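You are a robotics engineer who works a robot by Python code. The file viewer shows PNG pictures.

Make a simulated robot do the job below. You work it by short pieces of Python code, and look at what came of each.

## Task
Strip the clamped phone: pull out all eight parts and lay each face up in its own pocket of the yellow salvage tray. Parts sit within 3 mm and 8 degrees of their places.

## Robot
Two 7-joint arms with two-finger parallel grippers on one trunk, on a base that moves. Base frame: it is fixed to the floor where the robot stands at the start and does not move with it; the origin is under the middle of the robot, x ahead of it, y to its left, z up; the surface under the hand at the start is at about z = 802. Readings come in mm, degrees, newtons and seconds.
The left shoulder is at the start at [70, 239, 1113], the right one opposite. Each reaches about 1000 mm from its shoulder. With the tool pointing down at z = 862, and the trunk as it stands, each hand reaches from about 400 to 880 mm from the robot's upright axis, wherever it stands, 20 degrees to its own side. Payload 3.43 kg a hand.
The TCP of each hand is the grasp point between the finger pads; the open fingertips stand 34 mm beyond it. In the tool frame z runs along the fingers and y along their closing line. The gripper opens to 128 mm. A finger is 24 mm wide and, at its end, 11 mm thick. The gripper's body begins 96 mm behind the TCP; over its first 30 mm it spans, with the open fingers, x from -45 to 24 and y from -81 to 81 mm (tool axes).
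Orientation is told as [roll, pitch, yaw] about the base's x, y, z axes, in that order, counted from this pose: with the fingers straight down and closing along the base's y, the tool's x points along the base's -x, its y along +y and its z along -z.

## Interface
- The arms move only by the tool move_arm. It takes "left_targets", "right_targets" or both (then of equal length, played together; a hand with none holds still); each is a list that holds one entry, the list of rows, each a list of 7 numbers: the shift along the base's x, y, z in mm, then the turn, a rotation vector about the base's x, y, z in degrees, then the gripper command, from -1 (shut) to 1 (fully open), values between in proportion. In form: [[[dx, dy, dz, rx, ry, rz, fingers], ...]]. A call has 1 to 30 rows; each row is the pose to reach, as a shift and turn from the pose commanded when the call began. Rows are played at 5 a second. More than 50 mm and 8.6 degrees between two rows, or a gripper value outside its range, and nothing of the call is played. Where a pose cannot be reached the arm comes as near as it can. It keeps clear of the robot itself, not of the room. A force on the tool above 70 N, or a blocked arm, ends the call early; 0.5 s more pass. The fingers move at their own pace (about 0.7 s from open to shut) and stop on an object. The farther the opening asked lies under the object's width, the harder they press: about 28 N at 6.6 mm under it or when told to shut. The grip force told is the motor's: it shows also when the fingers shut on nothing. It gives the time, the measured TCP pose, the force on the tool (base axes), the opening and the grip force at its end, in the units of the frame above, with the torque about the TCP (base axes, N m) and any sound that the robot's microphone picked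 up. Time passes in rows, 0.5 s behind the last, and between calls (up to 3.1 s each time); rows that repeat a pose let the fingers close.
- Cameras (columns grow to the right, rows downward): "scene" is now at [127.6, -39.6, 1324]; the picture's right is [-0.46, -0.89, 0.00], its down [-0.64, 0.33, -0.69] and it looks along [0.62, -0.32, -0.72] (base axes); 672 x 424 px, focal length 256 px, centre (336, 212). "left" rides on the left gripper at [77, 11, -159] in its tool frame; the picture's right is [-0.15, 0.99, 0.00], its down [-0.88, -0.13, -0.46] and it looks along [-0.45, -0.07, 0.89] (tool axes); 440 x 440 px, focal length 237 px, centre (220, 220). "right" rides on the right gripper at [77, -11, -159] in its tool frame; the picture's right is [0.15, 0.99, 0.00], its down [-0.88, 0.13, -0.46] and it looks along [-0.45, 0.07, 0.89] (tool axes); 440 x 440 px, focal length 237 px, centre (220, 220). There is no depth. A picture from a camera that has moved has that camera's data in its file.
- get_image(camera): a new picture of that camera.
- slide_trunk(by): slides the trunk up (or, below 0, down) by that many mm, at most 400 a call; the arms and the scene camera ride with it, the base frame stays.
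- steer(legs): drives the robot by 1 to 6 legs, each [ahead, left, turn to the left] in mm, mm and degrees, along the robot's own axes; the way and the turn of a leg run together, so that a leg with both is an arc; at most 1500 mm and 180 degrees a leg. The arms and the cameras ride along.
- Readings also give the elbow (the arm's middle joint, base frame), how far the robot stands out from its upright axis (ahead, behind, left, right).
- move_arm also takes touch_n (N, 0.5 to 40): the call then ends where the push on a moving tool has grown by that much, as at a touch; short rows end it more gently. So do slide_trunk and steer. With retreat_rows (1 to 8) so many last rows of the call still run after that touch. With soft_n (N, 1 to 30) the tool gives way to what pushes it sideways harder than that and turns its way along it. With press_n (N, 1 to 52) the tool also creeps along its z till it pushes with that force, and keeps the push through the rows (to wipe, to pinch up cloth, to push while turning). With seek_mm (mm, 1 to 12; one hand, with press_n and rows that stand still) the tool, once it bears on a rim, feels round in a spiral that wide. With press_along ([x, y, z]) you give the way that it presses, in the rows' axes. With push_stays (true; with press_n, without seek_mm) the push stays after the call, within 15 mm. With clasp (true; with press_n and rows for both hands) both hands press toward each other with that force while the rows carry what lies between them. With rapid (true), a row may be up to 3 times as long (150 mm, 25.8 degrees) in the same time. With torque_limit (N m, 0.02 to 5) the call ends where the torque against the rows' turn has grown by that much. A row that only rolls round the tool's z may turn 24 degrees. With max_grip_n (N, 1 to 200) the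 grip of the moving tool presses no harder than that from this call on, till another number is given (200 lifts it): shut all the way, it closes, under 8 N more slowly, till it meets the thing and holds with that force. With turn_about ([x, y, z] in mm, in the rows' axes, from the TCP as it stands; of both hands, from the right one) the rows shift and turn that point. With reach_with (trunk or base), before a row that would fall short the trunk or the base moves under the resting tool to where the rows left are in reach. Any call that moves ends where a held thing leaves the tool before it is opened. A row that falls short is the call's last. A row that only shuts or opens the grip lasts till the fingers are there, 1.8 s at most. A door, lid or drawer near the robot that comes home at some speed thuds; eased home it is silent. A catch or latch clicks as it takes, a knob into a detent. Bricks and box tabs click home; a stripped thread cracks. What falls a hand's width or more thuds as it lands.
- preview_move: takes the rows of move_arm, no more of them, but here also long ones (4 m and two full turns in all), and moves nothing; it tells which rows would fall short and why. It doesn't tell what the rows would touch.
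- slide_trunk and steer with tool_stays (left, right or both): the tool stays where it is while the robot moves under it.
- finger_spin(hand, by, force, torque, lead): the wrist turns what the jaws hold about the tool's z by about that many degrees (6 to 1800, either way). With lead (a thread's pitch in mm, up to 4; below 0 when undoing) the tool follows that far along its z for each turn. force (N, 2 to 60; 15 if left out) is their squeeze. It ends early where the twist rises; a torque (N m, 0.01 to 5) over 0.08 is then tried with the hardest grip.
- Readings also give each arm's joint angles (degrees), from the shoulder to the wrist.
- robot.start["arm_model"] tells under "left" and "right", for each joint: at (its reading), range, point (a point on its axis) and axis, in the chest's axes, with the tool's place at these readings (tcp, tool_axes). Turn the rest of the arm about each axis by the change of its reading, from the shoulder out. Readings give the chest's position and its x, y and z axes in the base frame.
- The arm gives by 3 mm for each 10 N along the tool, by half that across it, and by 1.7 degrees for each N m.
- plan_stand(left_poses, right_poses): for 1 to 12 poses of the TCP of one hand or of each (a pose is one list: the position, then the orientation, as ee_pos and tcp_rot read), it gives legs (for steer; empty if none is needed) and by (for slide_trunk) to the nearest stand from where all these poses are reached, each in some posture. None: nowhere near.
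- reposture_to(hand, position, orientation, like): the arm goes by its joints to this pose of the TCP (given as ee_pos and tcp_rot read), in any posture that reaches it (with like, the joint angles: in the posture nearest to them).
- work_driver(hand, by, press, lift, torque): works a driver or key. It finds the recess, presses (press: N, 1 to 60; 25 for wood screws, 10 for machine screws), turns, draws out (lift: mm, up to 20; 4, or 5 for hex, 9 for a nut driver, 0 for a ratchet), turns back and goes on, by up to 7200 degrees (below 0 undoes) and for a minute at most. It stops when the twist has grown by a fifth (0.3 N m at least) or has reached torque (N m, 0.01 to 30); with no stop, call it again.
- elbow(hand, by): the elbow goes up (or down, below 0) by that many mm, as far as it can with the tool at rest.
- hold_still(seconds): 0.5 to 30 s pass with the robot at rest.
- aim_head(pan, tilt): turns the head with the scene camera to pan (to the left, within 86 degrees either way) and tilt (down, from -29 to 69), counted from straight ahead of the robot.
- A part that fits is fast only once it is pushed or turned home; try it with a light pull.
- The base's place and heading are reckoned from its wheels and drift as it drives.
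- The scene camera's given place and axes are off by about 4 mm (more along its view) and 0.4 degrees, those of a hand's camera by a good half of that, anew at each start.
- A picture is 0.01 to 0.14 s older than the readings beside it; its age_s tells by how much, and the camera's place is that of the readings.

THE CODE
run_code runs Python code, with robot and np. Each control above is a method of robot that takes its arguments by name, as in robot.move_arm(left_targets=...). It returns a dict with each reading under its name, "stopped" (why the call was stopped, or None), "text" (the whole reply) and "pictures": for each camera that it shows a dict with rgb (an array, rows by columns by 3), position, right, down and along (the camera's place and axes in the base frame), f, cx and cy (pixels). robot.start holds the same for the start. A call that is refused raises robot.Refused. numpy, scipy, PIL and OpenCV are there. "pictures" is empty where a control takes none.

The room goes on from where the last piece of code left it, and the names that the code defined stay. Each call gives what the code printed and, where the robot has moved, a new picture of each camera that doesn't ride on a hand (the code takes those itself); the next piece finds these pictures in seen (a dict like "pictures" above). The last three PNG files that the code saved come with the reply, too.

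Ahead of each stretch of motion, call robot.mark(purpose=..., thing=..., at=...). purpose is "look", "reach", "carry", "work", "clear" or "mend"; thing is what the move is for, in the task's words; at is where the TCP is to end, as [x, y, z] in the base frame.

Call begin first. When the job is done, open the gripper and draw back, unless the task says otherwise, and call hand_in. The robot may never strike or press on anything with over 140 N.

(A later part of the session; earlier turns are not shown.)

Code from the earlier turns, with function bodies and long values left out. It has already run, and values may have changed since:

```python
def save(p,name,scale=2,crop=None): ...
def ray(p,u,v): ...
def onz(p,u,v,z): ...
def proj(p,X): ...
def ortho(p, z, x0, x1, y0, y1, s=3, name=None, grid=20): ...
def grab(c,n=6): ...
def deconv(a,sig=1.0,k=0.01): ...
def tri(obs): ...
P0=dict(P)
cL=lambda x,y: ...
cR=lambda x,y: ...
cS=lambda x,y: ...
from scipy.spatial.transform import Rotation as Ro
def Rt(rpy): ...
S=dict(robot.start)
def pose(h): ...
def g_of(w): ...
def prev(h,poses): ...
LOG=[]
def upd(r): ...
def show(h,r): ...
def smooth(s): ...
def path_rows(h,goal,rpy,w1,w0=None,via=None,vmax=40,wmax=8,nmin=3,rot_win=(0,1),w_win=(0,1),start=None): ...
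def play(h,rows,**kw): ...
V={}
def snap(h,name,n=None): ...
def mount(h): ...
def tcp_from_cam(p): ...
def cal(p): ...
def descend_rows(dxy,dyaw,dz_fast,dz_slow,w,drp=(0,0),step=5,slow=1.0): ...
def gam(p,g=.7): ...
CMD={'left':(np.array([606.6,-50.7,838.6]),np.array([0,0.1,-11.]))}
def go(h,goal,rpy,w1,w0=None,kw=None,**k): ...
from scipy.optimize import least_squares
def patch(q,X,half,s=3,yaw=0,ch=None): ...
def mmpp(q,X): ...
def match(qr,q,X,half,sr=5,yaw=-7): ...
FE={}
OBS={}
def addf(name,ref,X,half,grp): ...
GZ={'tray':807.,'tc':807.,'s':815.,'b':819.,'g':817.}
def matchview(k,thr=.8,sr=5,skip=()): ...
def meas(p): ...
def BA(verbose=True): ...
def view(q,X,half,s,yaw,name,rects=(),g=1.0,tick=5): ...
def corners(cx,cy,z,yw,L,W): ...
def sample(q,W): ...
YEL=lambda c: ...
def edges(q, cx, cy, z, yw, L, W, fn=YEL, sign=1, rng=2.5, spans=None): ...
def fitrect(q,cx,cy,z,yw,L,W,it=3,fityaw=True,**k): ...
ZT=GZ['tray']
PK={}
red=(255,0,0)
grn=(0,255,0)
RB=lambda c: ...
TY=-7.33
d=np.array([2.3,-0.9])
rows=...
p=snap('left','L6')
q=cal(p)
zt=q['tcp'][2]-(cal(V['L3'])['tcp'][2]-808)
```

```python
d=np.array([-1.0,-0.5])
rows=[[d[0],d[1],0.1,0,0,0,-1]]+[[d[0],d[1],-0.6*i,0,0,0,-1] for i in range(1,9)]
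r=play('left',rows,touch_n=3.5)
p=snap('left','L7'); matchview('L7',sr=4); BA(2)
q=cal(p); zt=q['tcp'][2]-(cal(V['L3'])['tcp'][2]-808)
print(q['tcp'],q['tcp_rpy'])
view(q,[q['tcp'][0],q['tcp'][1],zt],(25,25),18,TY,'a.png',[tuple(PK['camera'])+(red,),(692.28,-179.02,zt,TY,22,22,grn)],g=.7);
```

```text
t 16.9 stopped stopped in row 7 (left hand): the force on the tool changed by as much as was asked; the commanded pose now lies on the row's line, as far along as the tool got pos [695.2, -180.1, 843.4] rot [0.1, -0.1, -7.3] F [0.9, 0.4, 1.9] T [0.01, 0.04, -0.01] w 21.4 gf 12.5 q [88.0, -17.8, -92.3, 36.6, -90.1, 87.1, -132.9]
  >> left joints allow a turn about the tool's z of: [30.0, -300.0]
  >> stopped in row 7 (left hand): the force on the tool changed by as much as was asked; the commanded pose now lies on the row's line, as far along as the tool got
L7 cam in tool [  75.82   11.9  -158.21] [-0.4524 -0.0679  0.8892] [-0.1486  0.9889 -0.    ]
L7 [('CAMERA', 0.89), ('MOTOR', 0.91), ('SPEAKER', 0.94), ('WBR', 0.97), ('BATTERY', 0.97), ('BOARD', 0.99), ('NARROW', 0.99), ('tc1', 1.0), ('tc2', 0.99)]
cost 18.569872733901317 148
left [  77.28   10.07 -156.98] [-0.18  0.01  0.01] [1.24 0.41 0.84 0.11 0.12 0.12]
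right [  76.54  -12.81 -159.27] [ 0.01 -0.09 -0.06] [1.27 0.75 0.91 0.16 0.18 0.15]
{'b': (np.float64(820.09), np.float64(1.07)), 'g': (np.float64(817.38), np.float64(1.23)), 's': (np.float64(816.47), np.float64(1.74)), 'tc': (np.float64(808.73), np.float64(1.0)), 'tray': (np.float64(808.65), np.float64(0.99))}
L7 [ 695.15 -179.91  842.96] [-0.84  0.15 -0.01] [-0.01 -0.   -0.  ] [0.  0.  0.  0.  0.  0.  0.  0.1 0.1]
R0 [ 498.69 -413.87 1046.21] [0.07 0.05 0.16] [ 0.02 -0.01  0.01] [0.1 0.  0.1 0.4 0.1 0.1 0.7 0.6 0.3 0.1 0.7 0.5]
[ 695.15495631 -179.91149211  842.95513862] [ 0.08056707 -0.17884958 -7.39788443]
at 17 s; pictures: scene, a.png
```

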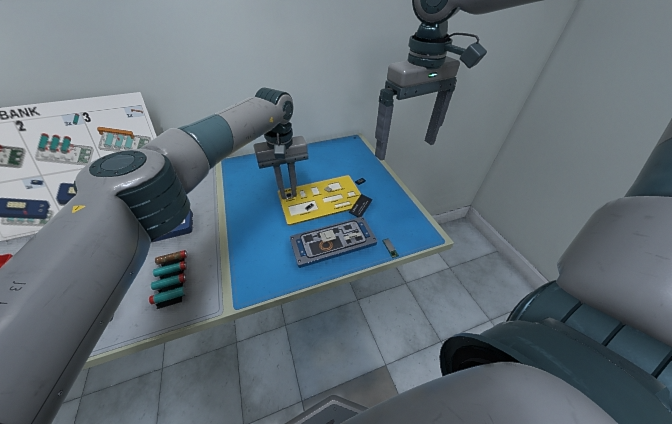

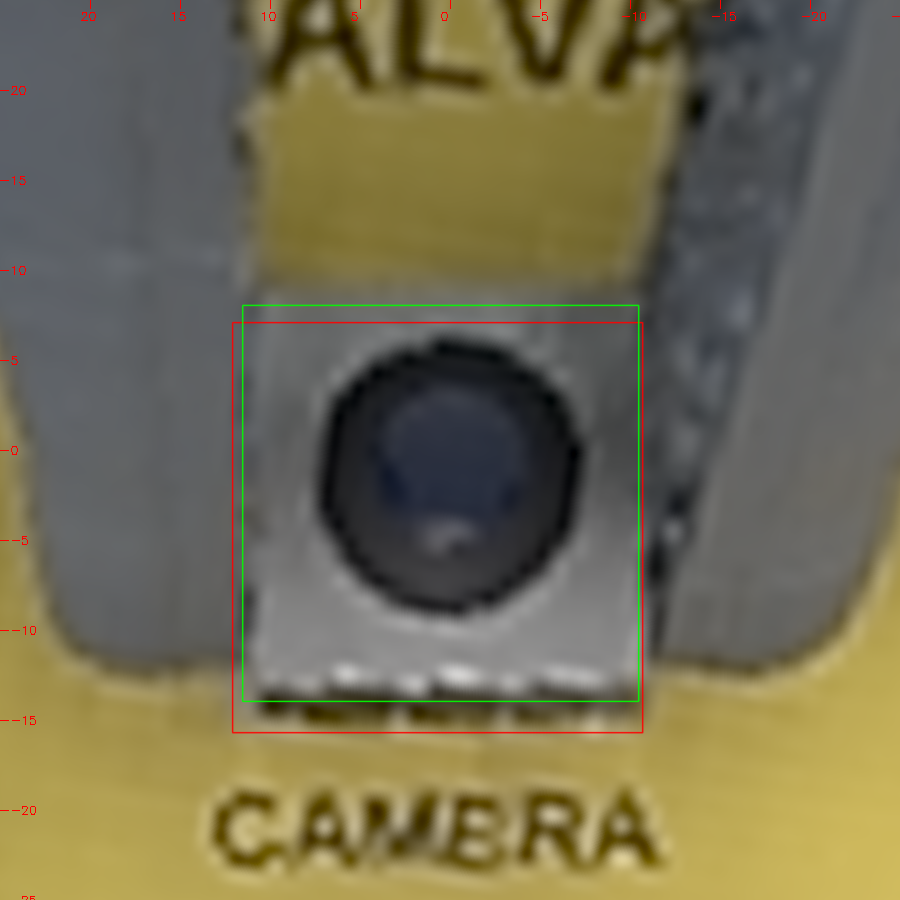

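```python
ZT=GZ['tray']
def profile(q,C,n,t,span,rng=7):
    ns=np.arange(-rng,rng+.01,.25); ts=np.linspace(*span,80)
    return ns,sample(q,np.array(C)+n*ns[:,None,None]+t*ts[None,:,None]).mean(1)
ea=np.array([np.cos(np.radians(TY)),np.sin(np.radians(TY)),0]); eb=np.array([-ea[1],ea[0],0])
def wall(k,C,n,t,span):
    q=cal(V[k]); ns,I=profile(q,C,n,t,span)
    A=I[:6].mean(0); B=I[-6:].mean(0); D=I[I.sum(1).argmin()]
    lat=abs((np.array(C)-q['position'])@n); dz=q['position'][2]-C[2]
    out=[]
    for Dk in (D*0,D,D+15):
        co=np.linalg.lstsq(np.stack([A-Dk,B-Dk],1),(I-Dk).T,rcond=None)[0]
        w=(1-co.sum(0)).sum()*.25; out.append(round(w*dz/lat,2))
    print(k,A.round(),B.round(),D.round(),'lat',round(lat),out)
for k in ['L1','L2','L3','L0']:
    b=PK['battery']; wall(k,b[:3]-eb*38.6,-eb,ea,(-17,-5)); wall(k,b[:3]+eb*57,eb,ea,(-35,-10))
for k in ['L4','L5','L7']:
    for n in['board','wide']:
        b=PK[n]; wall(k,b[:3]-eb*(b[5]/2-1),-eb,ea,(-7,7))
save(gam(V['L7']),'a.png',12,(175,155,270,235))
save(V['L2'],'b.png',9,(20,205,155,300))
pr=snap('right','R0b'); save(seen['scene'],'c.png',16,(265,170,325,215))
```

```text
L1 [203. 196. 188.] [217. 185.  61.] [56. 40. -4.] lat 197 [np.float64(1.74), np.float64(2.28), np.float64(2.53)]
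L1 [213. 182.  63.] [ 44. 107. 153.] [52. 47.  8.] lat 102 [np.float64(4.03), np.float64(5.16), np.float64(6.12)]
L2 [198. 191. 183.] [216. 184.  60.] [58. 42. -4.] lat 196 [np.float64(1.78), np.float64(2.35), np.float64(2.62)]
L2 [212. 181.  62.] [ 43. 104. 149.] [46. 41.  1.] lat 100 [np.float64(4.15), np.float64(4.98), np.float64(5.86)]
L3 [199. 192. 184.] [216. 184.  60.] [60. 43. -5.] lat 197 [np.float64(1.73), np.float64(2.33), np.float64(2.59)]
L3 [212. 181.  62.] [ 43. 103. 147.] [47. 40. -2.] lat 102 [np.float64(4.1), np.float64(4.83), np.float64(5.67)]
L0 [191. 184. 176.] [207. 176.  62.] [120. 103.  52.] lat 248 [np.float64(1.19), np.float64(2.86), np.float64(3.55)]
L0 [211. 180.  67.] [ 46. 111. 157.] [42. 58. 47.] lat 152 [np.float64(3.41), np.float64(5.65), np.float64(7.06)]
L4 [194. 188. 180.] [200. 170.  59.] [53. 39.  1.] lat 157 [np.float64(2.03), np.float64(2.71), np.float64(3.03)]
L4 [199. 193. 185.] [204. 173.  57.] [61. 45. -0.] lat 169 [np.float64(1.83), np.float64(2.58), np.float64(2.88)]
L5 [195. 188. 181.] [201. 171.  58.] [64. 48.  2.] lat 160 [np.float64(1.99), np.float64(2.87), np.float64(3.23)]
L5 [201. 195. 187.] [205. 175.  57.] [63. 46. -2.] lat 171 [np.float64(1.88), np.float64(2.67), np.float64(2.99)]
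L7 [195. 189. 181.] [201. 172.  58.] [65. 49.  5.] lat 160 [np.float64(1.99), np.float64(2.89), np.float64(3.26)]
L7 [202. 196. 187.] [206. 176.  57.] [61. 45. -2.] lat 171 [np.float64(1.85), np.float64(2.59), np.float64(2.89)]
R0b cam in tool [  78.5   -11.82 -160.32] [-0.4489  0.0678  0.891 ] [ 0.1465  0.9892 -0.0015]
at 17 s; pictures: a.png, b.png, c.png
```

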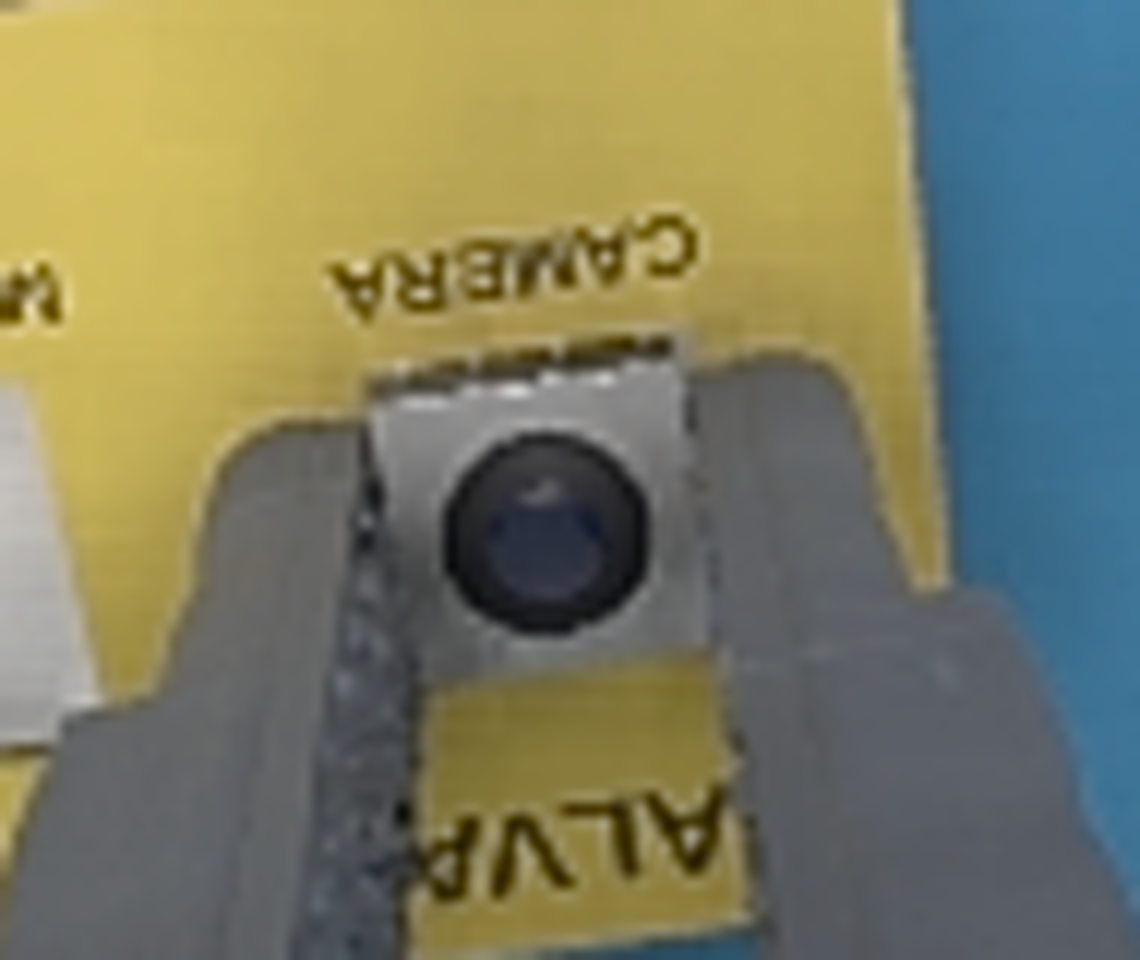

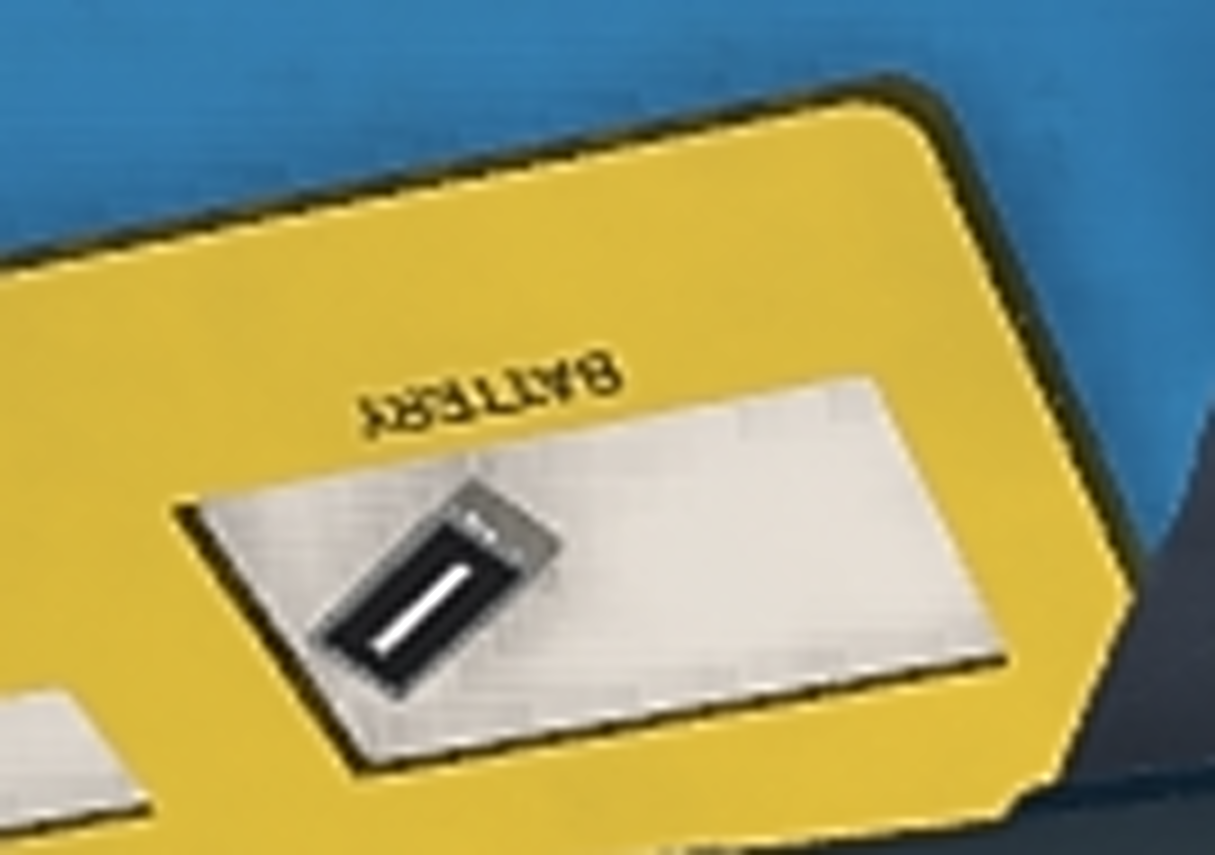

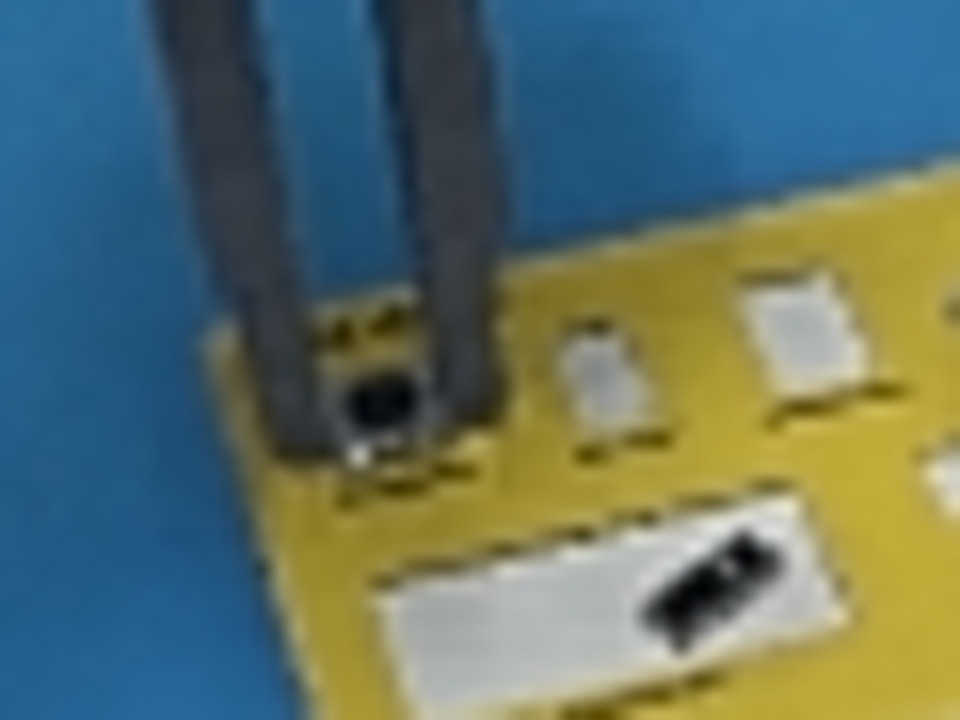

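```python
d=-1.2*ea+0.4*eb
rows=[[float(d[0]*s),float(d[1]*s),0,0,0,0,-1] for s in (.4,.8,1,1,1,1)]
r=play('left',rows,press_n=2.5)
p=snap('left','L8'); matchview('L8',sr=4); BA(2)
q=cal(p); zt=q['tcp'][2]-(cal(V['L3'])['tcp'][2]-808)
print(q['tcp'],q['tcp_rpy'])
view(q,[q['tcp'][0],q['tcp'][1],zt],(25,25),18,TY,'a.png',[tuple(PK['camera'])+(red,),(692.28,-179.02,zt,TY,22,22,grn)],g=.7);
```

```text
t 18.3 stopped None pos [694.0, -178.7, 843.4] rot [0.0, -0.4, -7.5] F [3.0, -0.5, 1.7] T [0.0, -0.06, 0.01] w 21.4 gf 12.7 q [88.0, -17.4, -92.4, 37.9, -90.2, 86.9, -132.1]
  >> left_mean force: [1.91, 0.01, 2.82]
  >> right_mean force: [0.15, -0.17, -0.1]
  >> left joints allow a turn about the tool's z of: [30.0, -300.0]
L8 cam in tool [  77.09    9.47 -159.64] [-0.4517 -0.0645  0.8898] [-0.1433  0.9897 -0.0011]
L8 [('CAMERA', 0.91), ('MOTOR', 0.94), ('SPEAKER', 0.94), ('WBR', 0.97), ('BATTERY', 0.95), ('BOARD', 0.98), ('NARROW', 0.99), ('tc1', 1.0), ('tc2', 0.99)]
cost 19.546707828264605 166
left [  77.3    10.04 -156.97] [-0.18  0.   -0.01] [1.24 0.41 0.84 0.11 0.12 0.12]
right [  76.5   -12.83 -159.26] [ 0.   -0.1  -0.07] [1.27 0.75 0.91 0.16 0.18 0.15]
{'b': (np.float64(820.2), np.float64(1.07)), 'g': (np.float64(817.5), np.float64(1.23)), 's': (np.float64(816.55), np.float64(1.74)), 'tc': (np.float64(808.83), np.float64(1.0)), 'tray': (np.float64(808.76), np.float64(0.98))}
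L8 [ 693.78 -179.9   843.19] [-0.21 -0.42 -0.43] [0.02 0.   0.03] [0.  0.  0.1 0.  0.  0.  0.  0.  0.1]
R0 [ 498.7  -413.85 1046.22] [0.08 0.08 0.16] [ 0.02 -0.01  0.01] [0.1 0.  0.1 0.3 0.1 0.1 0.7 0.6 0.3 0.1 0.7 0.5]
[ 693.77884702 -179.89905138  843.1943105 ] [ 0.04040142 -0.44341277 -7.41717025]
at 18 s; pictures: scene, a.png
```

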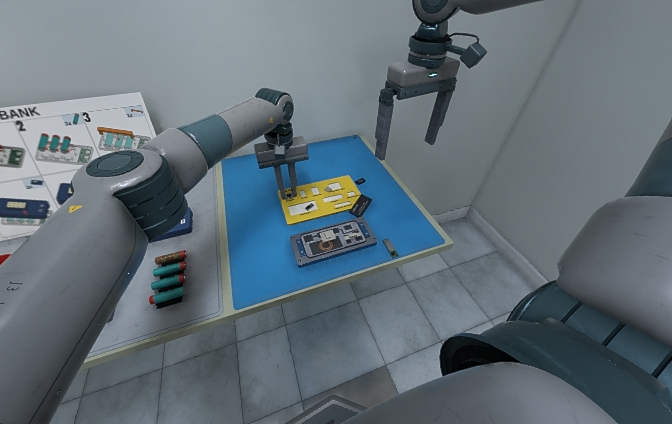

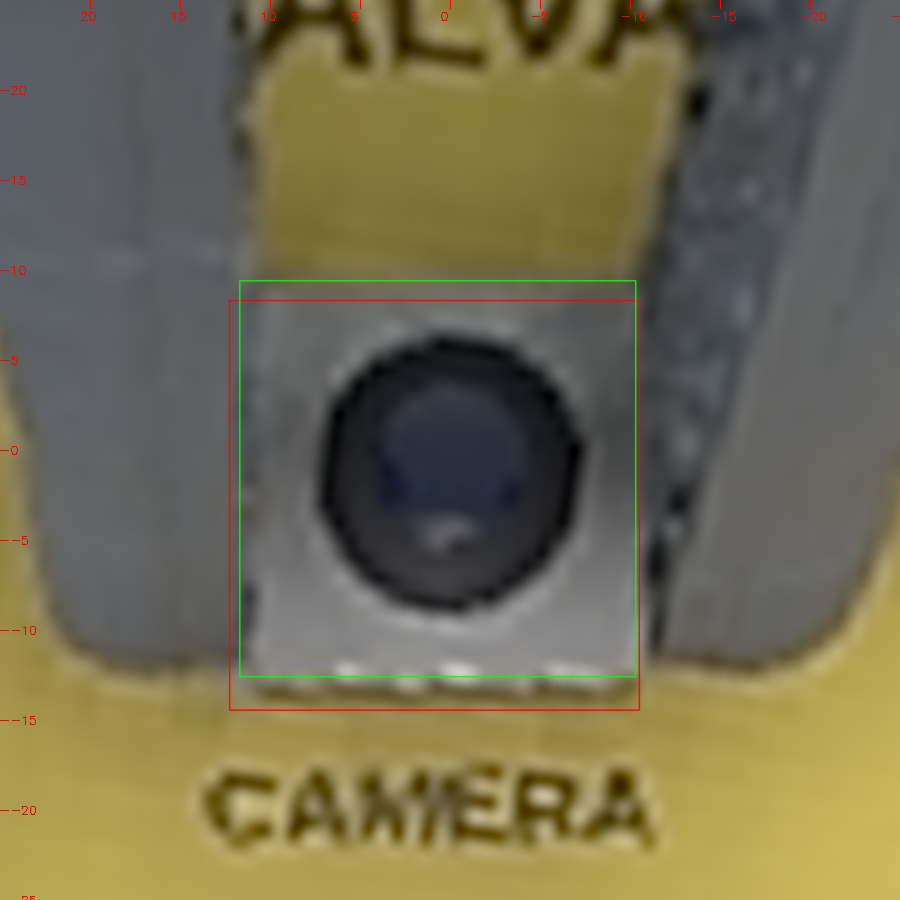

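```python
d=0.8*ea+0.8*eb
rows=[[float(d[0]*s),float(d[1]*s),0,0,0,0,-1] for s in (.3,.6,.85,1,1,1,1)]
r=play('left',rows,press_n=2.5)
p=snap('left','L9'); matchview('L9',sr=4); BA(2)
q=cal(p); zt=q['tcp'][2]-(cal(V['L3'])['tcp'][2]-808)
print(q['tcp'],q['tcp_rpy'])
view(q,[q['tcp'][0],q['tcp'][1],zt],(25,25),18,TY,'a.png',[tuple(PK['camera'])+(red,),(692.28,-179.02,zt,TY,22,22,grn)],g=.7);
for z in (809,811,813): print(fitrect(cal(V['L4']),622.5,-217,z,-67,24,9,fn=lambda c:c.mean(-1),sign=1,rng=1.5).round(2),fitrect(cal(V['L2']),622.5,-216,z,-67,24,9,fn=lambda c:c.mean(-1),sign=1,rng=2).round(2))
view(cal(V['L7']),[622.5,-217,811],(22,22),20,-67,'b.png',g=.7);
```

```text
t 19.9 stopped None pos [694.0, -178.6, 843.3] rot [0.0, -0.2, -7.4] F [0.0, -0.8, 2.1] T [-0.03, 0.02, 0.01] w 21.4 gf 13.2 q [88.0, -17.5, -92.3, 37.4, -90.1, 87.0, -132.5]
  >> left_mean force: [0.58, -1.1, 3.03]
  >> right_mean force: [-0.55, 0.2, -0.06]
  >> left joints allow a turn about the tool's z of: [30.0, -300.0]
L9 cam in tool [  77.43   11.15 -159.27] [-0.4516 -0.0675  0.8897] [-1.475e-01  9.890e-01  2.000e-04]
L9 [('CAMERA', 0.92), ('MOTOR', 0.94), ('SPEAKER', 0.95), ('WBR', 0.96), ('BATTERY', 0.96), ('BOARD', 0.98), ('NARROW', 0.99), ('tc1', 1.0), ('tc2', 1.0)]
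cost 21.183922743699217 184
left [  77.3     9.99 -156.98] [-0.18  0.01 -0.03] [1.24 0.41 0.84 0.11 0.12 0.11]
right [  76.44  -12.87 -159.21] [-0.01 -0.11 -0.08] [1.27 0.75 0.91 0.16 0.18 0.15]
{'b': (np.float64(820.34), np.float64(1.06)), 'g': (np.float64(817.64), np.float64(1.22)), 's': (np.float64(816.65), np.float64(1.74)), 'tc': (np.float64(808.95), np.float64(0.99)), 'tray': (np.float64(808.86), np.float64(0.98))}
L9 [ 693.91 -179.7   843.19] [ 0.03 -0.92 -0.16] [-0.    0.    0.03] [0.  0.  0.1 0.  0.  0.  0.  0.1 0. ]
R0 [ 498.71 -413.79 1046.21] [0.09 0.14 0.16] [ 0.02 -0.01  0.02] [0.1 0.1 0.  0.3 0.1 0.1 0.7 0.6 0.3 0.1 0.7 0.5]
[ 693.91036359 -179.7025877   843.18693161] [-0.0157286  -0.24671382 -7.43911121]
[ 624.68 -216.93  809.    -66.9    24.02    8.91] [ 624.45 -216.09  809.    -71.72   19.25   10.7 ]
[ 622.38 -217.38  811.    -67.76   23.7     9.07] [ 624.58 -216.45  811.    -69.78   24.45   10.45]
[ 622.34 -216.86  813.    -67.76   23.48    8.99] [ 623.57 -214.39  813.    -69.79   24.21   10.34]
at 20 s; pictures: scene, a.png, b.png
```

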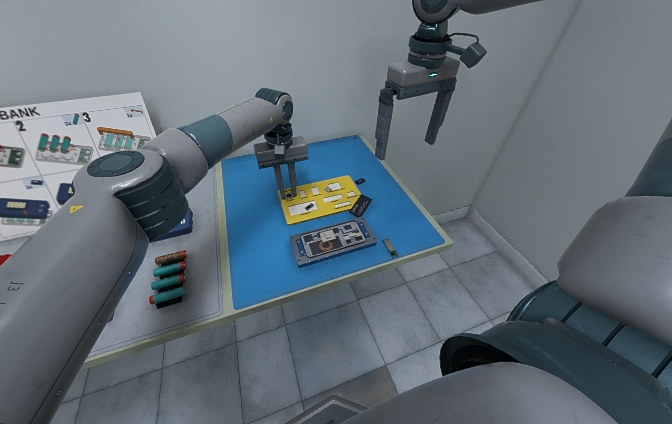

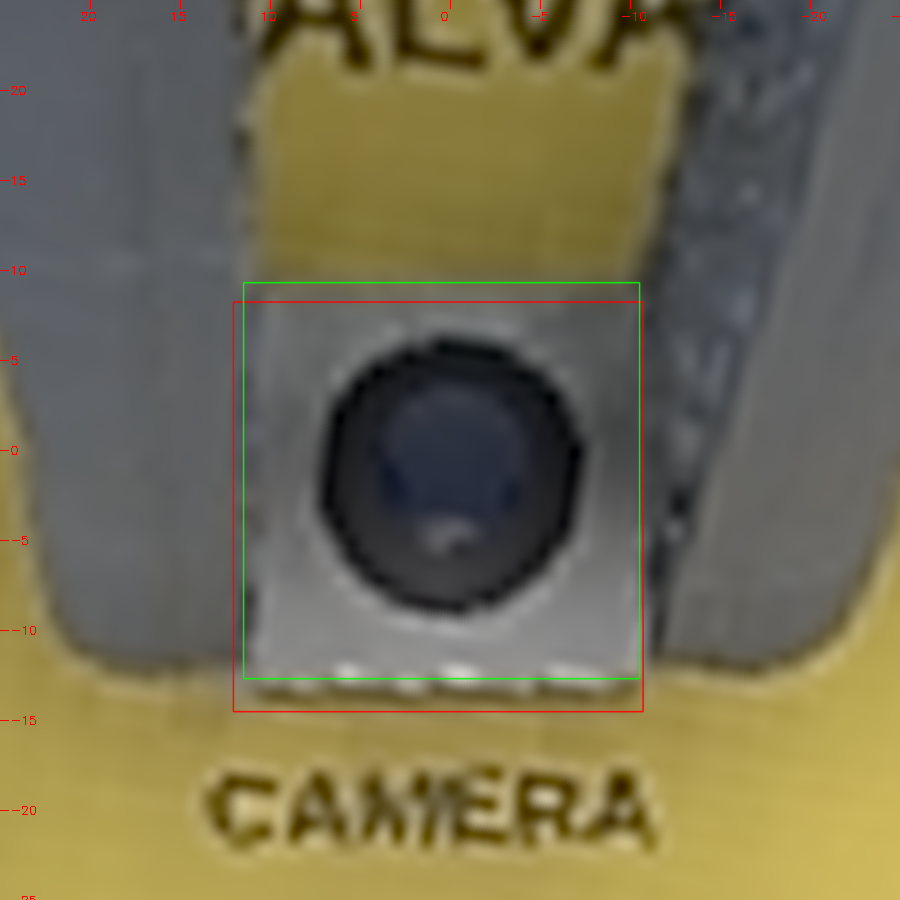

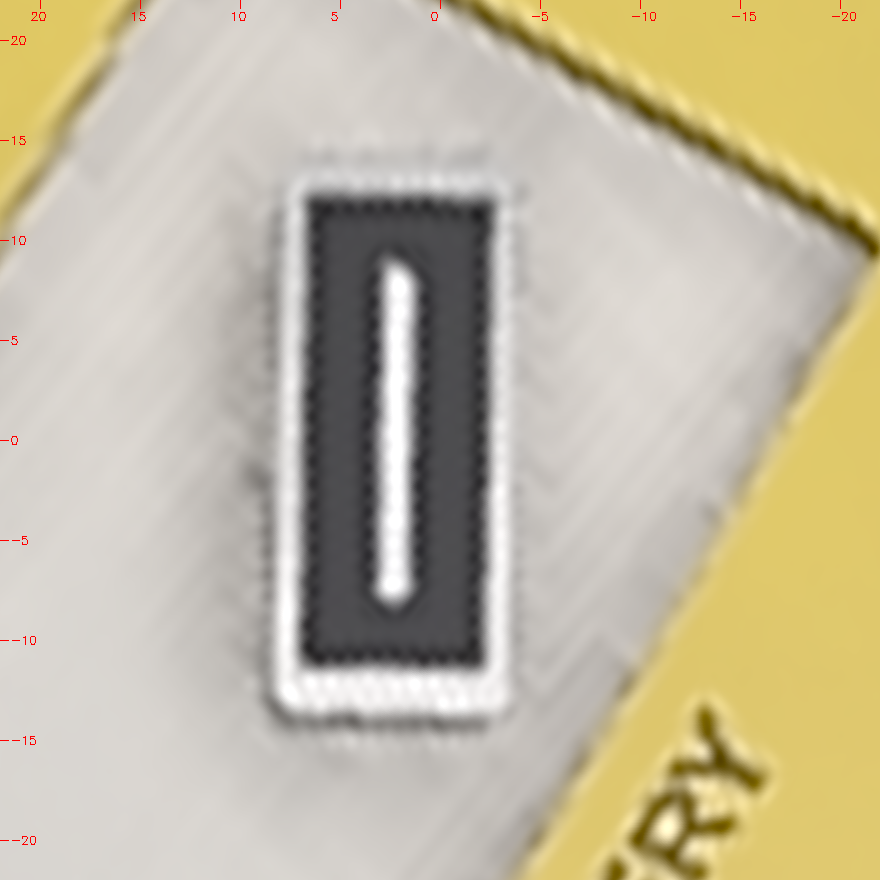

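```python
robot.mark(purpose='clear',thing='camera',at=[680,-120,880])
CMD['left']=(np.array([694.,-179.5,843.]),np.array([0,-0.1,-7.4]))
rows=[[0,0,0.5,0,0,0,g_of(30)],[0,0,1.0,0,0,0,g_of(30)]]+path_rows('left',[694,-120,880],[0,0,-7.4],30,via=[[694,-179.5,880]],start=CMD['left'],vmax=25)
r=play('left',rows); CMD['left']=(np.array([694.,-120,880.]),np.array([0,0,-7.4]))
p=snap('left','L10'); matchview('L10',sr=4); BA(2)
q=cal(p); save(p,'l.png',2.5)
view(q,[692.3,-179,GZ['tray']],(25,25),18,TY,'a.png',[tuple(PK['camera'])+(red,)],g=.7);
```

```text
t 22.2 stopped None pos [692.6, -120.0, 882.0] rot [0.0, -0.2, -7.4] F [0.0, -1.1, -0.1] T [0.02, 0.0, 0.01] w 30.1 gf 0.1 q [91.2, -6.6, -91.0, 53.5, -88.6, 89.5, -127.3]
  >> left joints allow a turn about the tool's z of: [40.0, -300.0]
L10 cam in tool [  75.74   10.56 -158.77] [-0.4511 -0.0673  0.8899] [-1.479e-01  9.890e-01 -3.000e-04]
L10 [('CAMERA', 0.93), ('MOTOR', 0.94), ('SPEAKER', 0.97), ('BATTERY', 0.97), ('BOARD', 0.99), ('tc1', 0.99)]
cost 21.333067752948022 196
left [  77.29    9.99 -156.99] [-0.18  0.01 -0.03] [1.24 0.4  0.84 0.11 0.12 0.11]
right [  76.44  -12.87 -159.21] [-0.01 -0.11 -0.08] [1.27 0.75 0.91 0.16 0.18 0.15]
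{'b': (np.float64(820.33), np.float64(1.06)), 'g': (np.float64(817.63), np.float64(1.22)), 's': (np.float64(816.64), np.float64(1.74)), 'tc': (np.float64(808.95), np.float64(0.99)), 'tray': (np.float64(808.85), np.float64(0.97))}
L9 [ 693.92 -179.68  843.18] [ 0.04 -0.9  -0.17] [-0.   -0.    0.03] [0.  0.  0.1 0.  0.  0.  0.  0.1 0. ]
R0 [ 498.71 -413.79 1046.21] [0.09 0.14 0.15] [ 0.02 -0.01  0.02] [0.1 0.1 0.  0.3 0.1 0.1 0.7 0.6 0.3 0.1 0.7 0.5]
at 22 s; pictures: scene, l.png, a.png
```

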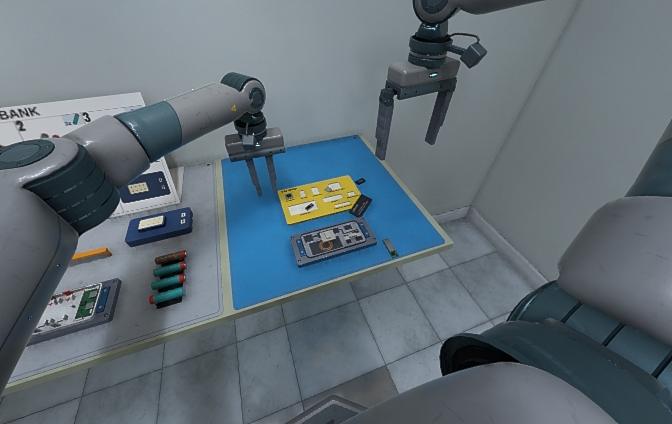

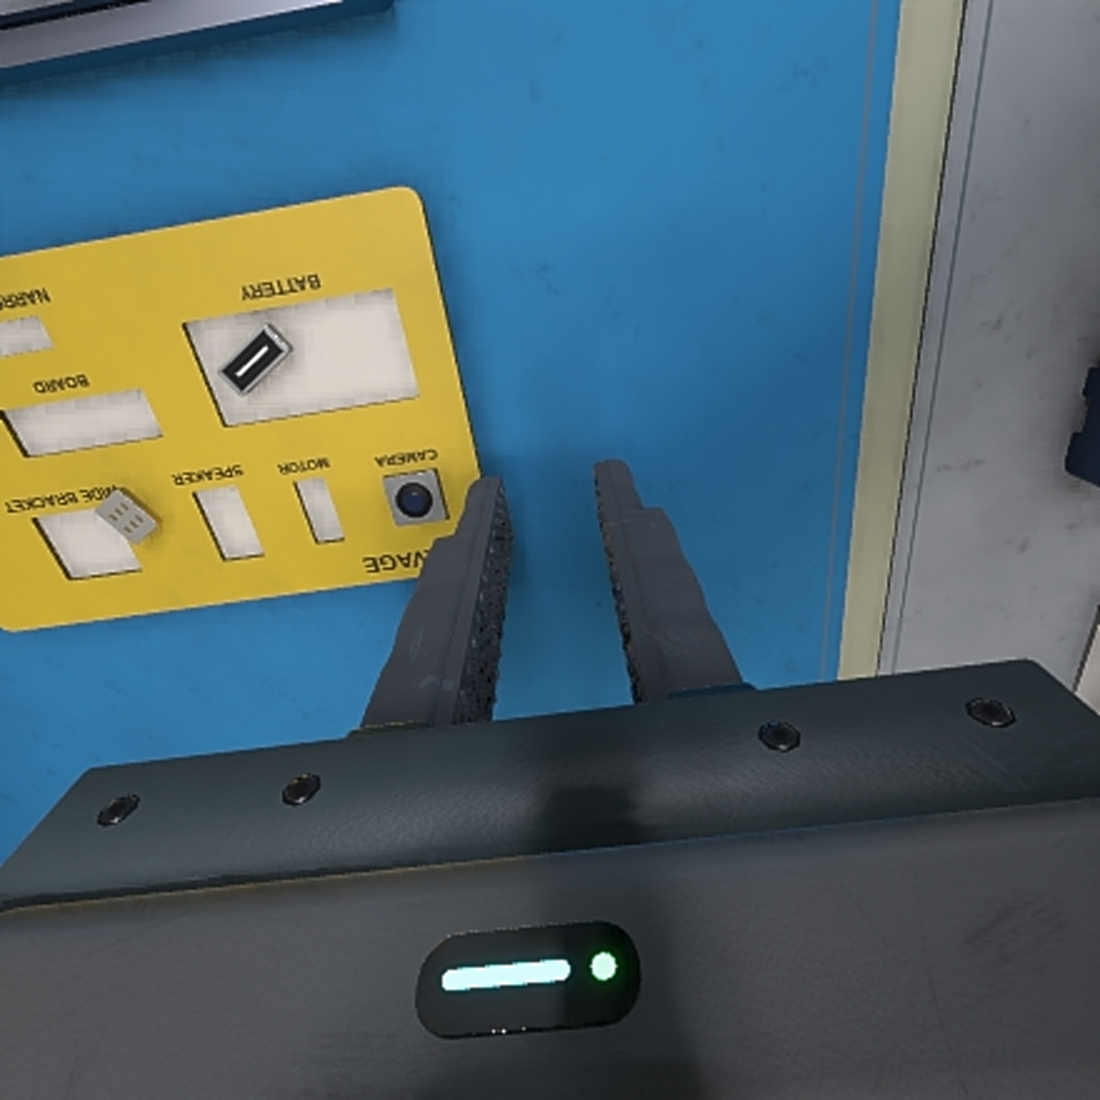

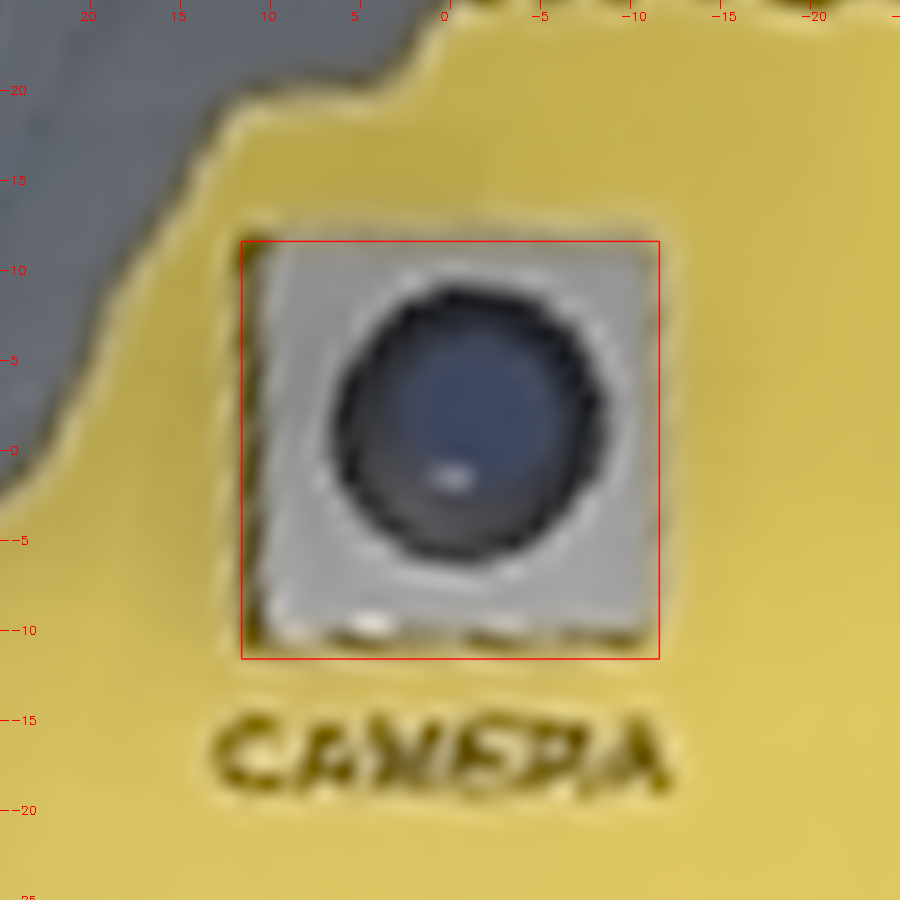

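```python
AM=robot.start['arm_model']
def fk(h,qq,allp=False):
    m=AM[h]; R=np.eye(3); t=np.zeros(3); pts=[]
    for i in range(7):
        ax=np.array(m['axis'][i]); ax/=np.linalg.norm(ax); pt=np.array(m['point'][i]); pts.append(R@pt+t)
        Ri=Ro.from_rotvec(ax*np.radians(qq[i]-m['at'][i])).as_matrix()
        t=R@(pt-Ri@pt)+t; R=R@Ri
    C=np.array(S['chest axes']).T; c=np.array(S['chest position'])
    P_=C@(R@np.array(m['tcp'])+t)+c; RR=C@R@np.array(m['tool_axes']).T
    return (P_,RR,[C@x+c for x in pts]) if allp else (P_,RR)
for h in('left','right'): print(fk(h,S[h+'_joint angles'])[0],S[h+'_ee_pos'])
def ik(h,pos,rpy,q0,wq=0.02):
    rg=np.array(AM[h]['range']); Rg=Rt(rpy)
    def f(x):
        P_,RR=fk(h,x); return np.concatenate([P_-np.array(pos)-[-4,2,5],Ro.from_matrix(RR@Rg.T).as_rotvec(degrees=True)*5,(x-q0)*wq])
    s=least_squares(f,np.clip(q0,rg[:,0]+1.1,rg[:,1]-1.1),bounds=(rg[:,0]+1,rg[:,1]-1))
    return s.x,np.linalg.norm(s.fun[:6])
T=[('motor',624,-216,865,-68),('pm',687,-220,841,-7),('sim',666,-295,842,25),('psim',620,-352,841,-7),('sim',666,-295,842,-65),('psim',620,-352,841,-97),('bat',560,-350,840,-57),('pb',629,-199,841,-97),('spk',660,-408,838,-80),('ps',682,-260,841,-7),('board',402,-340,838,-8),('pbo',627,-293,841,-97),('wide',494,-213,860,-7),('pw',674,-323,845,-7),('nar',465,-268,860,-97),('pn',591,-307,845,-97)]
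for q0 in (np.array(S['right_joint angles']),np.array([90,40,-90,90,-90,90,0.]),np.array([90,40,90,90,90,90,0.]),np.array([90,40,90,90,-90,-90,0.]),np.array([120,40,-120,90,100,-90,0.])):
    print(q0)
    for n,x,y,z,yw in T:
        qq,e=ik('right',[x,y,z],[0,0,yw],q0); print('  ',n,qq.round(),round(e,1),fk('right',qq,True)[2][3].round())
```

```text
[ 689.39393886 -118.37145719  883.76768722] [692.6, -120.0, 882.0]
[ 495.24373855 -411.64215858 1047.78800987] [499.6, -414.0, 1045.7]
[-22.3 128.6  23.6 111.7 122.2 -74.4  32.7]
   motor [-65. 146.  51. 101. 108. -63. 124.] 9.8 [ 413. -458. 1249.]
   pm [-65. 146.  47.  95. 110. -56.  55.] 48.2 [ 413. -460. 1247.]
   sim [-65. 146.  42.  89. 114. -59.  15.] 2.3 [ 413. -461. 1245.]
   psim [-56. 143.  28.  98. 118. -51.  43.] 0.0 [ 379. -484. 1283.]
   sim [-65. 146.  42.  90. 114. -59. 105.] 2.4 [ 413. -461. 1245.]
   psim [-55. 146.  24.  97. 122. -47. 130.] 0.0 [ 383. -469. 1297.]
   bat [-48. 146.  16. 110. 119. -40.  96.] 0.0 [ 360. -472. 1328.]
   pb [-65. 146.  49. 103. 106. -58. 154.] 30.2 [ 413. -459. 1248.]
   spk [-58. 146.  21.  85. 131. -50.  99.] 0.0 [ 392. -470. 1280.]
   ps [-65. 146.  44.  92. 112. -57.  50.] 26.8 [ 413. -460. 1246.]
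   board [-45. 124.  25. 138.  88. -56.  77.] 0.0 [ 269. -586. 1270.]
   pbo [-60. 146.  36.  98. 114. -54. 141.] 0.0 [ 401. -463. 1270.]
   wide [-55. 146.  40. 125. 101. -52.  81.] 0.0 [ 385. -462. 1302.]
   pw [-64. 146.  38.  86. 118. -58.  41.] 0.0 [ 410. -463. 1250.]
   nar [-45. 146.  24. 130. 102. -42. 166.] 0.0 [ 347. -468. 1347.]
   pn [-54. 146.  28. 105. 116. -48. 142.] 0.0 [ 382. -467. 1301.]
[ 90.  40. -90.  90. -90.  90.   0.]
   motor [ 90.  40. -90.  99. -90.  90. -52.] 0.0 [ 421. -488. 1109.]
   pm [  88.   34.  -92.   84.  -91.   87. -123.] 0.0 [ 442. -455. 1099.]
   sim [  88.   43.  -92.   89.  -91.   87. -159.] 0.0 [ 403. -511. 1101.]
   psim [  88.   53.  -92.   98.  -92.   87. -128.] 0.0 [ 353. -562. 1102.]
   sim [ 88.  43. -91.  89. -91.  87. -69.] 0.0 [ 403. -510. 1100.]
   psim [ 88.  53. -91.  98. -92.  87. -38.] 0.0 [ 353. -562. 1100.]
   bat [ 88.  59. -92. 110. -92.  87. -72.] 0.0 [ 320. -589. 1102.]
   pb [ 88.  37. -91.  98. -92.  88. -23.] 0.0 [ 430. -473. 1097.]
   spk [ 88.  53. -91.  85. -91.  87. -67.] 0.0 [ 356. -560. 1099.]
   ps [  88.   39.  -92.   86.  -91.   87. -126.] 0.0 [ 425. -482. 1099.]
   board [  88.   71.  -94.  138.  -95.   86. -105.] 0.0 [ 238. -635. 1103.]
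   pbo [ 88.  47. -91.  98. -92.  87. -32.] 0.0 [ 385. -531. 1099.]
   wide [ 90.  47. -91. 125. -91.  89. -96.] 0.0 [ 385. -532. 1108.]
   pw [  88.   45.  -91.   86.  -91.   87. -132.] 0.0 [ 396. -519. 1102.]
   nar [ 89.  57. -91. 130. -91.  89. -10.] 0.0 [ 333. -579. 1107.]
   pn [ 88.  52. -91. 105. -92.  88. -30.] 0.0 [ 361. -556. 1101.]
[90. 40. 90. 90. 90. 90.  0.]
   motor [124. -22. 146. 109.  80.  50. 171.] 85.5 [ 421.  -96. 1315.]
   pm [116. -22. 146.  81.  53.  56. 152.] 16.1 [ 446.  -96. 1263.]
   sim [115. -22. 138.  89.  61.  56. 107.] 0.0 [ 448.  -99. 1260.]
   psim [112. -22. 129.  98.  70.  59. 124.] 0.0 [ 454. -103. 1247.]
   sim [116. -22. 137. 101.  80.  52. 171.] 61.9 [ 446. -100. 1267.]
   psim [122. -13. 146. 117.  99.  36. 171.] 96.2 [ 440. -160. 1315.]
   bat [118. -22. 135. 110.  72.  52. 166.] 0.0 [ 440. -101. 1281.]
   pb [120. -22. 146. 119. 105.  49. 171.] 141.9 [ 432.  -96. 1293.]
   spk [105. -18. 119. 101.  90.  64. 171.] 74.5 [ 475. -132. 1207.]
   ps [116. -22. 144.  86.  56.  54. 147.] 0.0 [ 445.  -97. 1267.]
   board [124. -22. 138. 138.  91.  45.  85.] 0.0 [ 420.  -99. 1318.]
   pbo [121. -20. 146. 119. 105.  40. 171.] 108.2 [ 432. -107. 1302.]
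   wide [128. -22. 146. 122.  73.  51. 112.] 76.6 [ 404.  -96. 1341.]
   pw [110. -22. 130.  86.  66.  62. 135.] 0.0 [ 458. -103. 1234.]
   nar [129. -22. 146. 137.  97.  44. 171.] 57.7 [ 400.  -96. 1346.]
   pn [123. -19. 146. 123. 102.  40. 171.] 92.0 [ 428. -116. 1315.]
[ 90.  40.  90.  90. -90. -90.   0.]
   motor [ 121.  -22.  146.   93. -123.  -57.   23.] 45.1 [ 429.  -96. 1300.]
   pm [ 116.  -22.  146.   81. -127.  -56.  -28.] 16.0 [ 446.  -96. 1263.]
   sim [ 115.  -22.  138.   89. -119.  -56.  -73.] 0.0 [ 448.  -99. 1260.]
   psim [ 112.  -22.  129.   98. -109.  -59.  -56.] 0.0 [ 454. -103. 1247.]
   sim [ 115.  -22.  138.   89. -119.  -56.   17.] 0.0 [ 448.  -99. 1260.]
   psim [ 112.  -22.  129.   97. -109.  -59.   34.] 0.0 [ 454. -103. 1247.]
   bat [ 118.  -22.  135.  110. -107.  -52.  -14.] 0.0 [ 440. -101. 1281.]
   pb [ 118.  -22.  146.   90. -122.  -57.   54.] 54.4 [ 440.  -96. 1278.]
   spk [ 88. -21.  92.  85. -88. -87.  16.] 0.0 [ 481. -117. 1096.]
   ps [ 116.  -22.  144.   86. -124.  -54.  -33.] 0.0 [ 445.  -97. 1267.]
   board [124. -22. 138. 138. -89. -45. -95.] 0.0 [ 420.  -99. 1318.]
   pbo [ 119.  -22.  143.   98. -119.  -50.   45.] 0.0 [ 436.  -97. 1287.]
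   wide [ 128.  -22.  146.  122. -107.  -51.  -68.] 76.5 [ 404.  -96. 1341.]
   pw [ 110.  -22.  130.   86. -114.  -62.  -45.] 0.0 [ 458. -103. 1234.]
   nar [ 130.  -22.  146.  129. -103.  -45.   15.] 35.7 [ 396.  -96. 1352.]
   pn [ 121.  -22.  143.  105. -116.  -48.   38.] 0.0 [ 429.  -98. 1301.]
[ 120.   40. -120.   90.  100.  -90.    0.]
   motor [ 114.   32. -129.   99.  108.  -63.  123.] 0.0 [ 421. -447. 1249.]
   pm [ 104.   31. -120.   84.  105.  -70.   55.] 0.0 [ 446. -433. 1191.]
   sim [ 105.   40. -119.   89.  102.  -71.   19.] 0.0 [ 409. -493. 1184.]
   psim [ 109.   49. -123.   97.  100.  -70.   50.] 0.0 [ 362. -545. 1191.]
   sim [ 110.   37. -128.   89.  108.  -66.  107.] 0.0 [ 412. -480. 1213.]
   psim [ 114.   46. -132.   97.  105.  -64.  139.] 0.0 [ 366. -531. 1220.]
   bat [ 112.   54. -126.  110.   97.  -69.  107.] 0.0 [ 330. -571. 1196.]
   pb [ 120.   21. -146.   98.  121.  -48.  146.] 0.0 [ 434. -378. 1294.]
   spk [ 111.   47. -131.   85.  107.  -67.  110.] 0.0 [ 369. -535. 1202.]
   ps [ 105.   35. -120.   86.  105.  -70.   52.] 0.0 [ 430. -461. 1190.]
   board [ 112.   68. -124.  138.   86.  -76.   76.] 0.0 [ 246. -628. 1165.]
   pbo [ 114.   39. -134.   98.  107.  -61.  144.] 0.0 [ 397. -490. 1235.]
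   wide [ 111.   43. -119.  125.   95.  -70.   84.] 0.0 [ 386. -512. 1215.]
   pw [ 106.   41. -121.   86.  104.  -71.   46.] 0.0 [ 403. -500. 1190.]
   nar [ 114.   52. -123.  130.   93.  -71.  170.] 0.0 [ 337. -561. 1210.]
   pn [ 115.   45. -131.  105.  102.  -64.  148.] 0.0 [ 371. -524. 1226.]
at 22 s; pictures: none, as the robot has not moved
```

```python
qa=np.array(S['right_joint angles'])
for q0 in ([90,40,-90,90,-90,90,0.],[120,40,-120,90,100,-90,100.],[100,40,-90,90,100,-90,100.],[135,35,-135,90,110,-70,100.]):
  for tgt,yw in (([624,-216,950],-68),):
    qb,e=ik('right',tgt,[0,0,yw],np.array(q0,float)); print(qb.round(),round(e,1))
    for s in np.linspace(0,1,9):
        P_,RR,pts=fk('right',qa+(qb-qa)*s,True); print('   ',P_.round(),'tilt',round(np.degrees(np.arccos(-RR[2,2]))),'elbow',pts[3].round())
ps=P0['scene']
print('floor corner',onz(ps,468,217,0),onz(ps,545,283,0),'table far corner',onz(ps,360,134,802),onz(ps,218,159,802))
```

```text
[ 95.  39. -86.  98. -85.  97. -53.] 0.0
code23:7: RuntimeWarning: invalid value encountered in arccos
  P_,RR,pts=fk('right',qa+(qb-qa)*s,True); print('   ',P_.round(),'tilt',round(np.degrees(np.arccos(-RR[2,2]))),'elbow',pts[3].round())
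Traceback (most recent call last):
  File "code23", line 7, in <module>
    P_,RR,pts=fk('right',qa+(qb-qa)*s,True); print('   ',P_.round(),'tilt',round(np.degrees(np.arccos(-RR[2,2]))),'elbow',pts[3].round())
                                                                           ~~~~~^^^^^^^^^^^^^^^^^^^^^^^^^^^^^^^^^
ValueError: cannot convert float NaN to integer
at 22 s; pictures: none, as the robot has not moved
```

```python
for q0 in ([90,40,-90,90,-90,90,0.],[120,40,-120,90,100,-90,100.],[100,40,-90,90,100,-90,100.],[135,35,-135,90,110,-70,100.]):
  for tgt,yw in (([624,-216,950],-68),):
    qb,e=ik('right',tgt,[0,0,yw],np.array(q0,float)); print(qb.round(),round(e,1))
    for s in np.linspace(0,1,9):
        P_,RR,pts=fk('right',qa+(qb-qa)*s,True); print('   ',P_.round(),'tilt',round(np.degrees(np.arccos(min(1,-RR[2,2])))),'elbow',pts[3].round())
ps=P0['scene']
print('floor corner',onz(ps,468,217,0),onz(ps,545,283,0),'table far corner',onz(ps,360,134,802),onz(ps,218,159,802))
print(robot.plan_stand(right_poses=[[x,y,z,0,0,yw] for n,x,y,z,yw in T[:12]]))
```

```text
[ 95.  39. -86.  98. -85.  97. -53.] 0.0
    [ 495. -412. 1048.] tilt 0 elbow [ 203. -566. 1357.]
    [ 582. -531. 1081.] tilt 34 elbow [ 129. -617. 1308.]
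    [ 630. -599. 1126.] tilt 63 elbow [  88. -652. 1232.]
    [ 655. -583. 1156.] tilt 87 elbow [  89. -667. 1149.]
    [ 662. -480. 1159.] tilt 101 elbow [ 130. -664. 1078.]
    [ 638. -330. 1127.] tilt 99 elbow [ 201. -642. 1036.]
    [ 594. -205. 1052.] tilt 79 elbow [ 286. -603. 1034.]
    [ 576. -167.  967.] tilt 44 elbow [ 366. -549. 1073.]
    [ 620. -214.  955.] tilt 0 elbow [ 421. -484. 1147.]
[ 115.   36. -115.   98.  109.  -78.  123.] 0.0
    [ 495. -412. 1048.] tilt 0 elbow [ 203. -566. 1357.]
    [ 463. -501. 1036.] tilt 8 elbow [ 120. -620. 1306.]
    [ 443. -534.  987.] tilt 18 elbow [  79. -654. 1224.]
    [ 454. -512.  928.] tilt 27 elbow [  88. -668. 1138.]
    [ 490. -445.  886.] tilt 34 elbow [ 144. -661. 1073.]
    [ 531. -357.  872.] tilt 36 elbow [ 227. -635. 1049.]
    [ 565. -276.  883.] tilt 30 elbow [ 314. -591. 1076.]
    [ 591. -223.  909.] tilt 18 elbow [ 380. -535. 1149.]
    [ 620. -214.  955.] tilt 0 elbow [ 406. -469. 1251.]
[101.  39. -94.  98.  99. -92. 127.] 0.0
    [ 495. -412. 1048.] tilt 0 elbow [ 203. -566. 1357.]
    [ 464. -499. 1041.] tilt 6 elbow [ 126. -618. 1308.]
    [ 442. -540.  998.] tilt 14 elbow [  85. -652. 1232.]
    [ 446. -532.  943.] tilt 21 elbow [  87. -667. 1148.]
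    [ 476. -483.  897.] tilt 27 elbow [ 132. -663. 1078.]
    [ 518. -409.  877.] tilt 29 elbow [ 206. -641. 1041.]
    [ 559. -328.  883.] tilt 25 elbow [ 292. -602. 1046.]
    [ 592. -258.  910.] tilt 16 elbow [ 368. -549. 1094.]
    [ 620. -214.  955.] tilt 0 elbow [ 417. -484. 1175.]
[ 126.   30. -134.   98.  120.  -65.  117.] 0.0
    [ 495. -412. 1048.] tilt 0 elbow [ 203. -566. 1357.]
    [ 461. -500. 1030.] tilt 11 elbow [ 115. -623. 1300.]
    [ 446. -522.  972.] tilt 23 elbow [  76. -658. 1210.]
    [ 465. -480.  910.] tilt 34 elbow [  97. -668. 1120.]
    [ 504. -393.  874.] tilt 42 elbow [ 166. -655. 1060.]
    [ 539. -292.  868.] tilt 43 elbow [ 259. -621. 1053.]
    [ 562. -213.  879.] tilt 36 elbow [ 346. -569. 1103.]
    [ 585. -183.  902.] tilt 21 elbow [ 397. -504. 1200.]
    [ 620. -214.  955.] tilt 0 elbow [ 394. -431. 1318.]
floor corner [  787.91475781 -1434.46252693     0.        ] [  217.44121712 -1424.12662897     0.        ] table far corner [ 916.65726943 -558.89708998  802.        ] [998.83691196 -21.5983063  802.        ]
{'stopped': None, 'text': 'legs: [[75.0, 75.0, 0.0]]\nby: 0.0', 'legs': [[75.0, 75.0, 0.0]], 'by': 0.0, 'pictures': {}}
at 22 s; pictures: scene
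```

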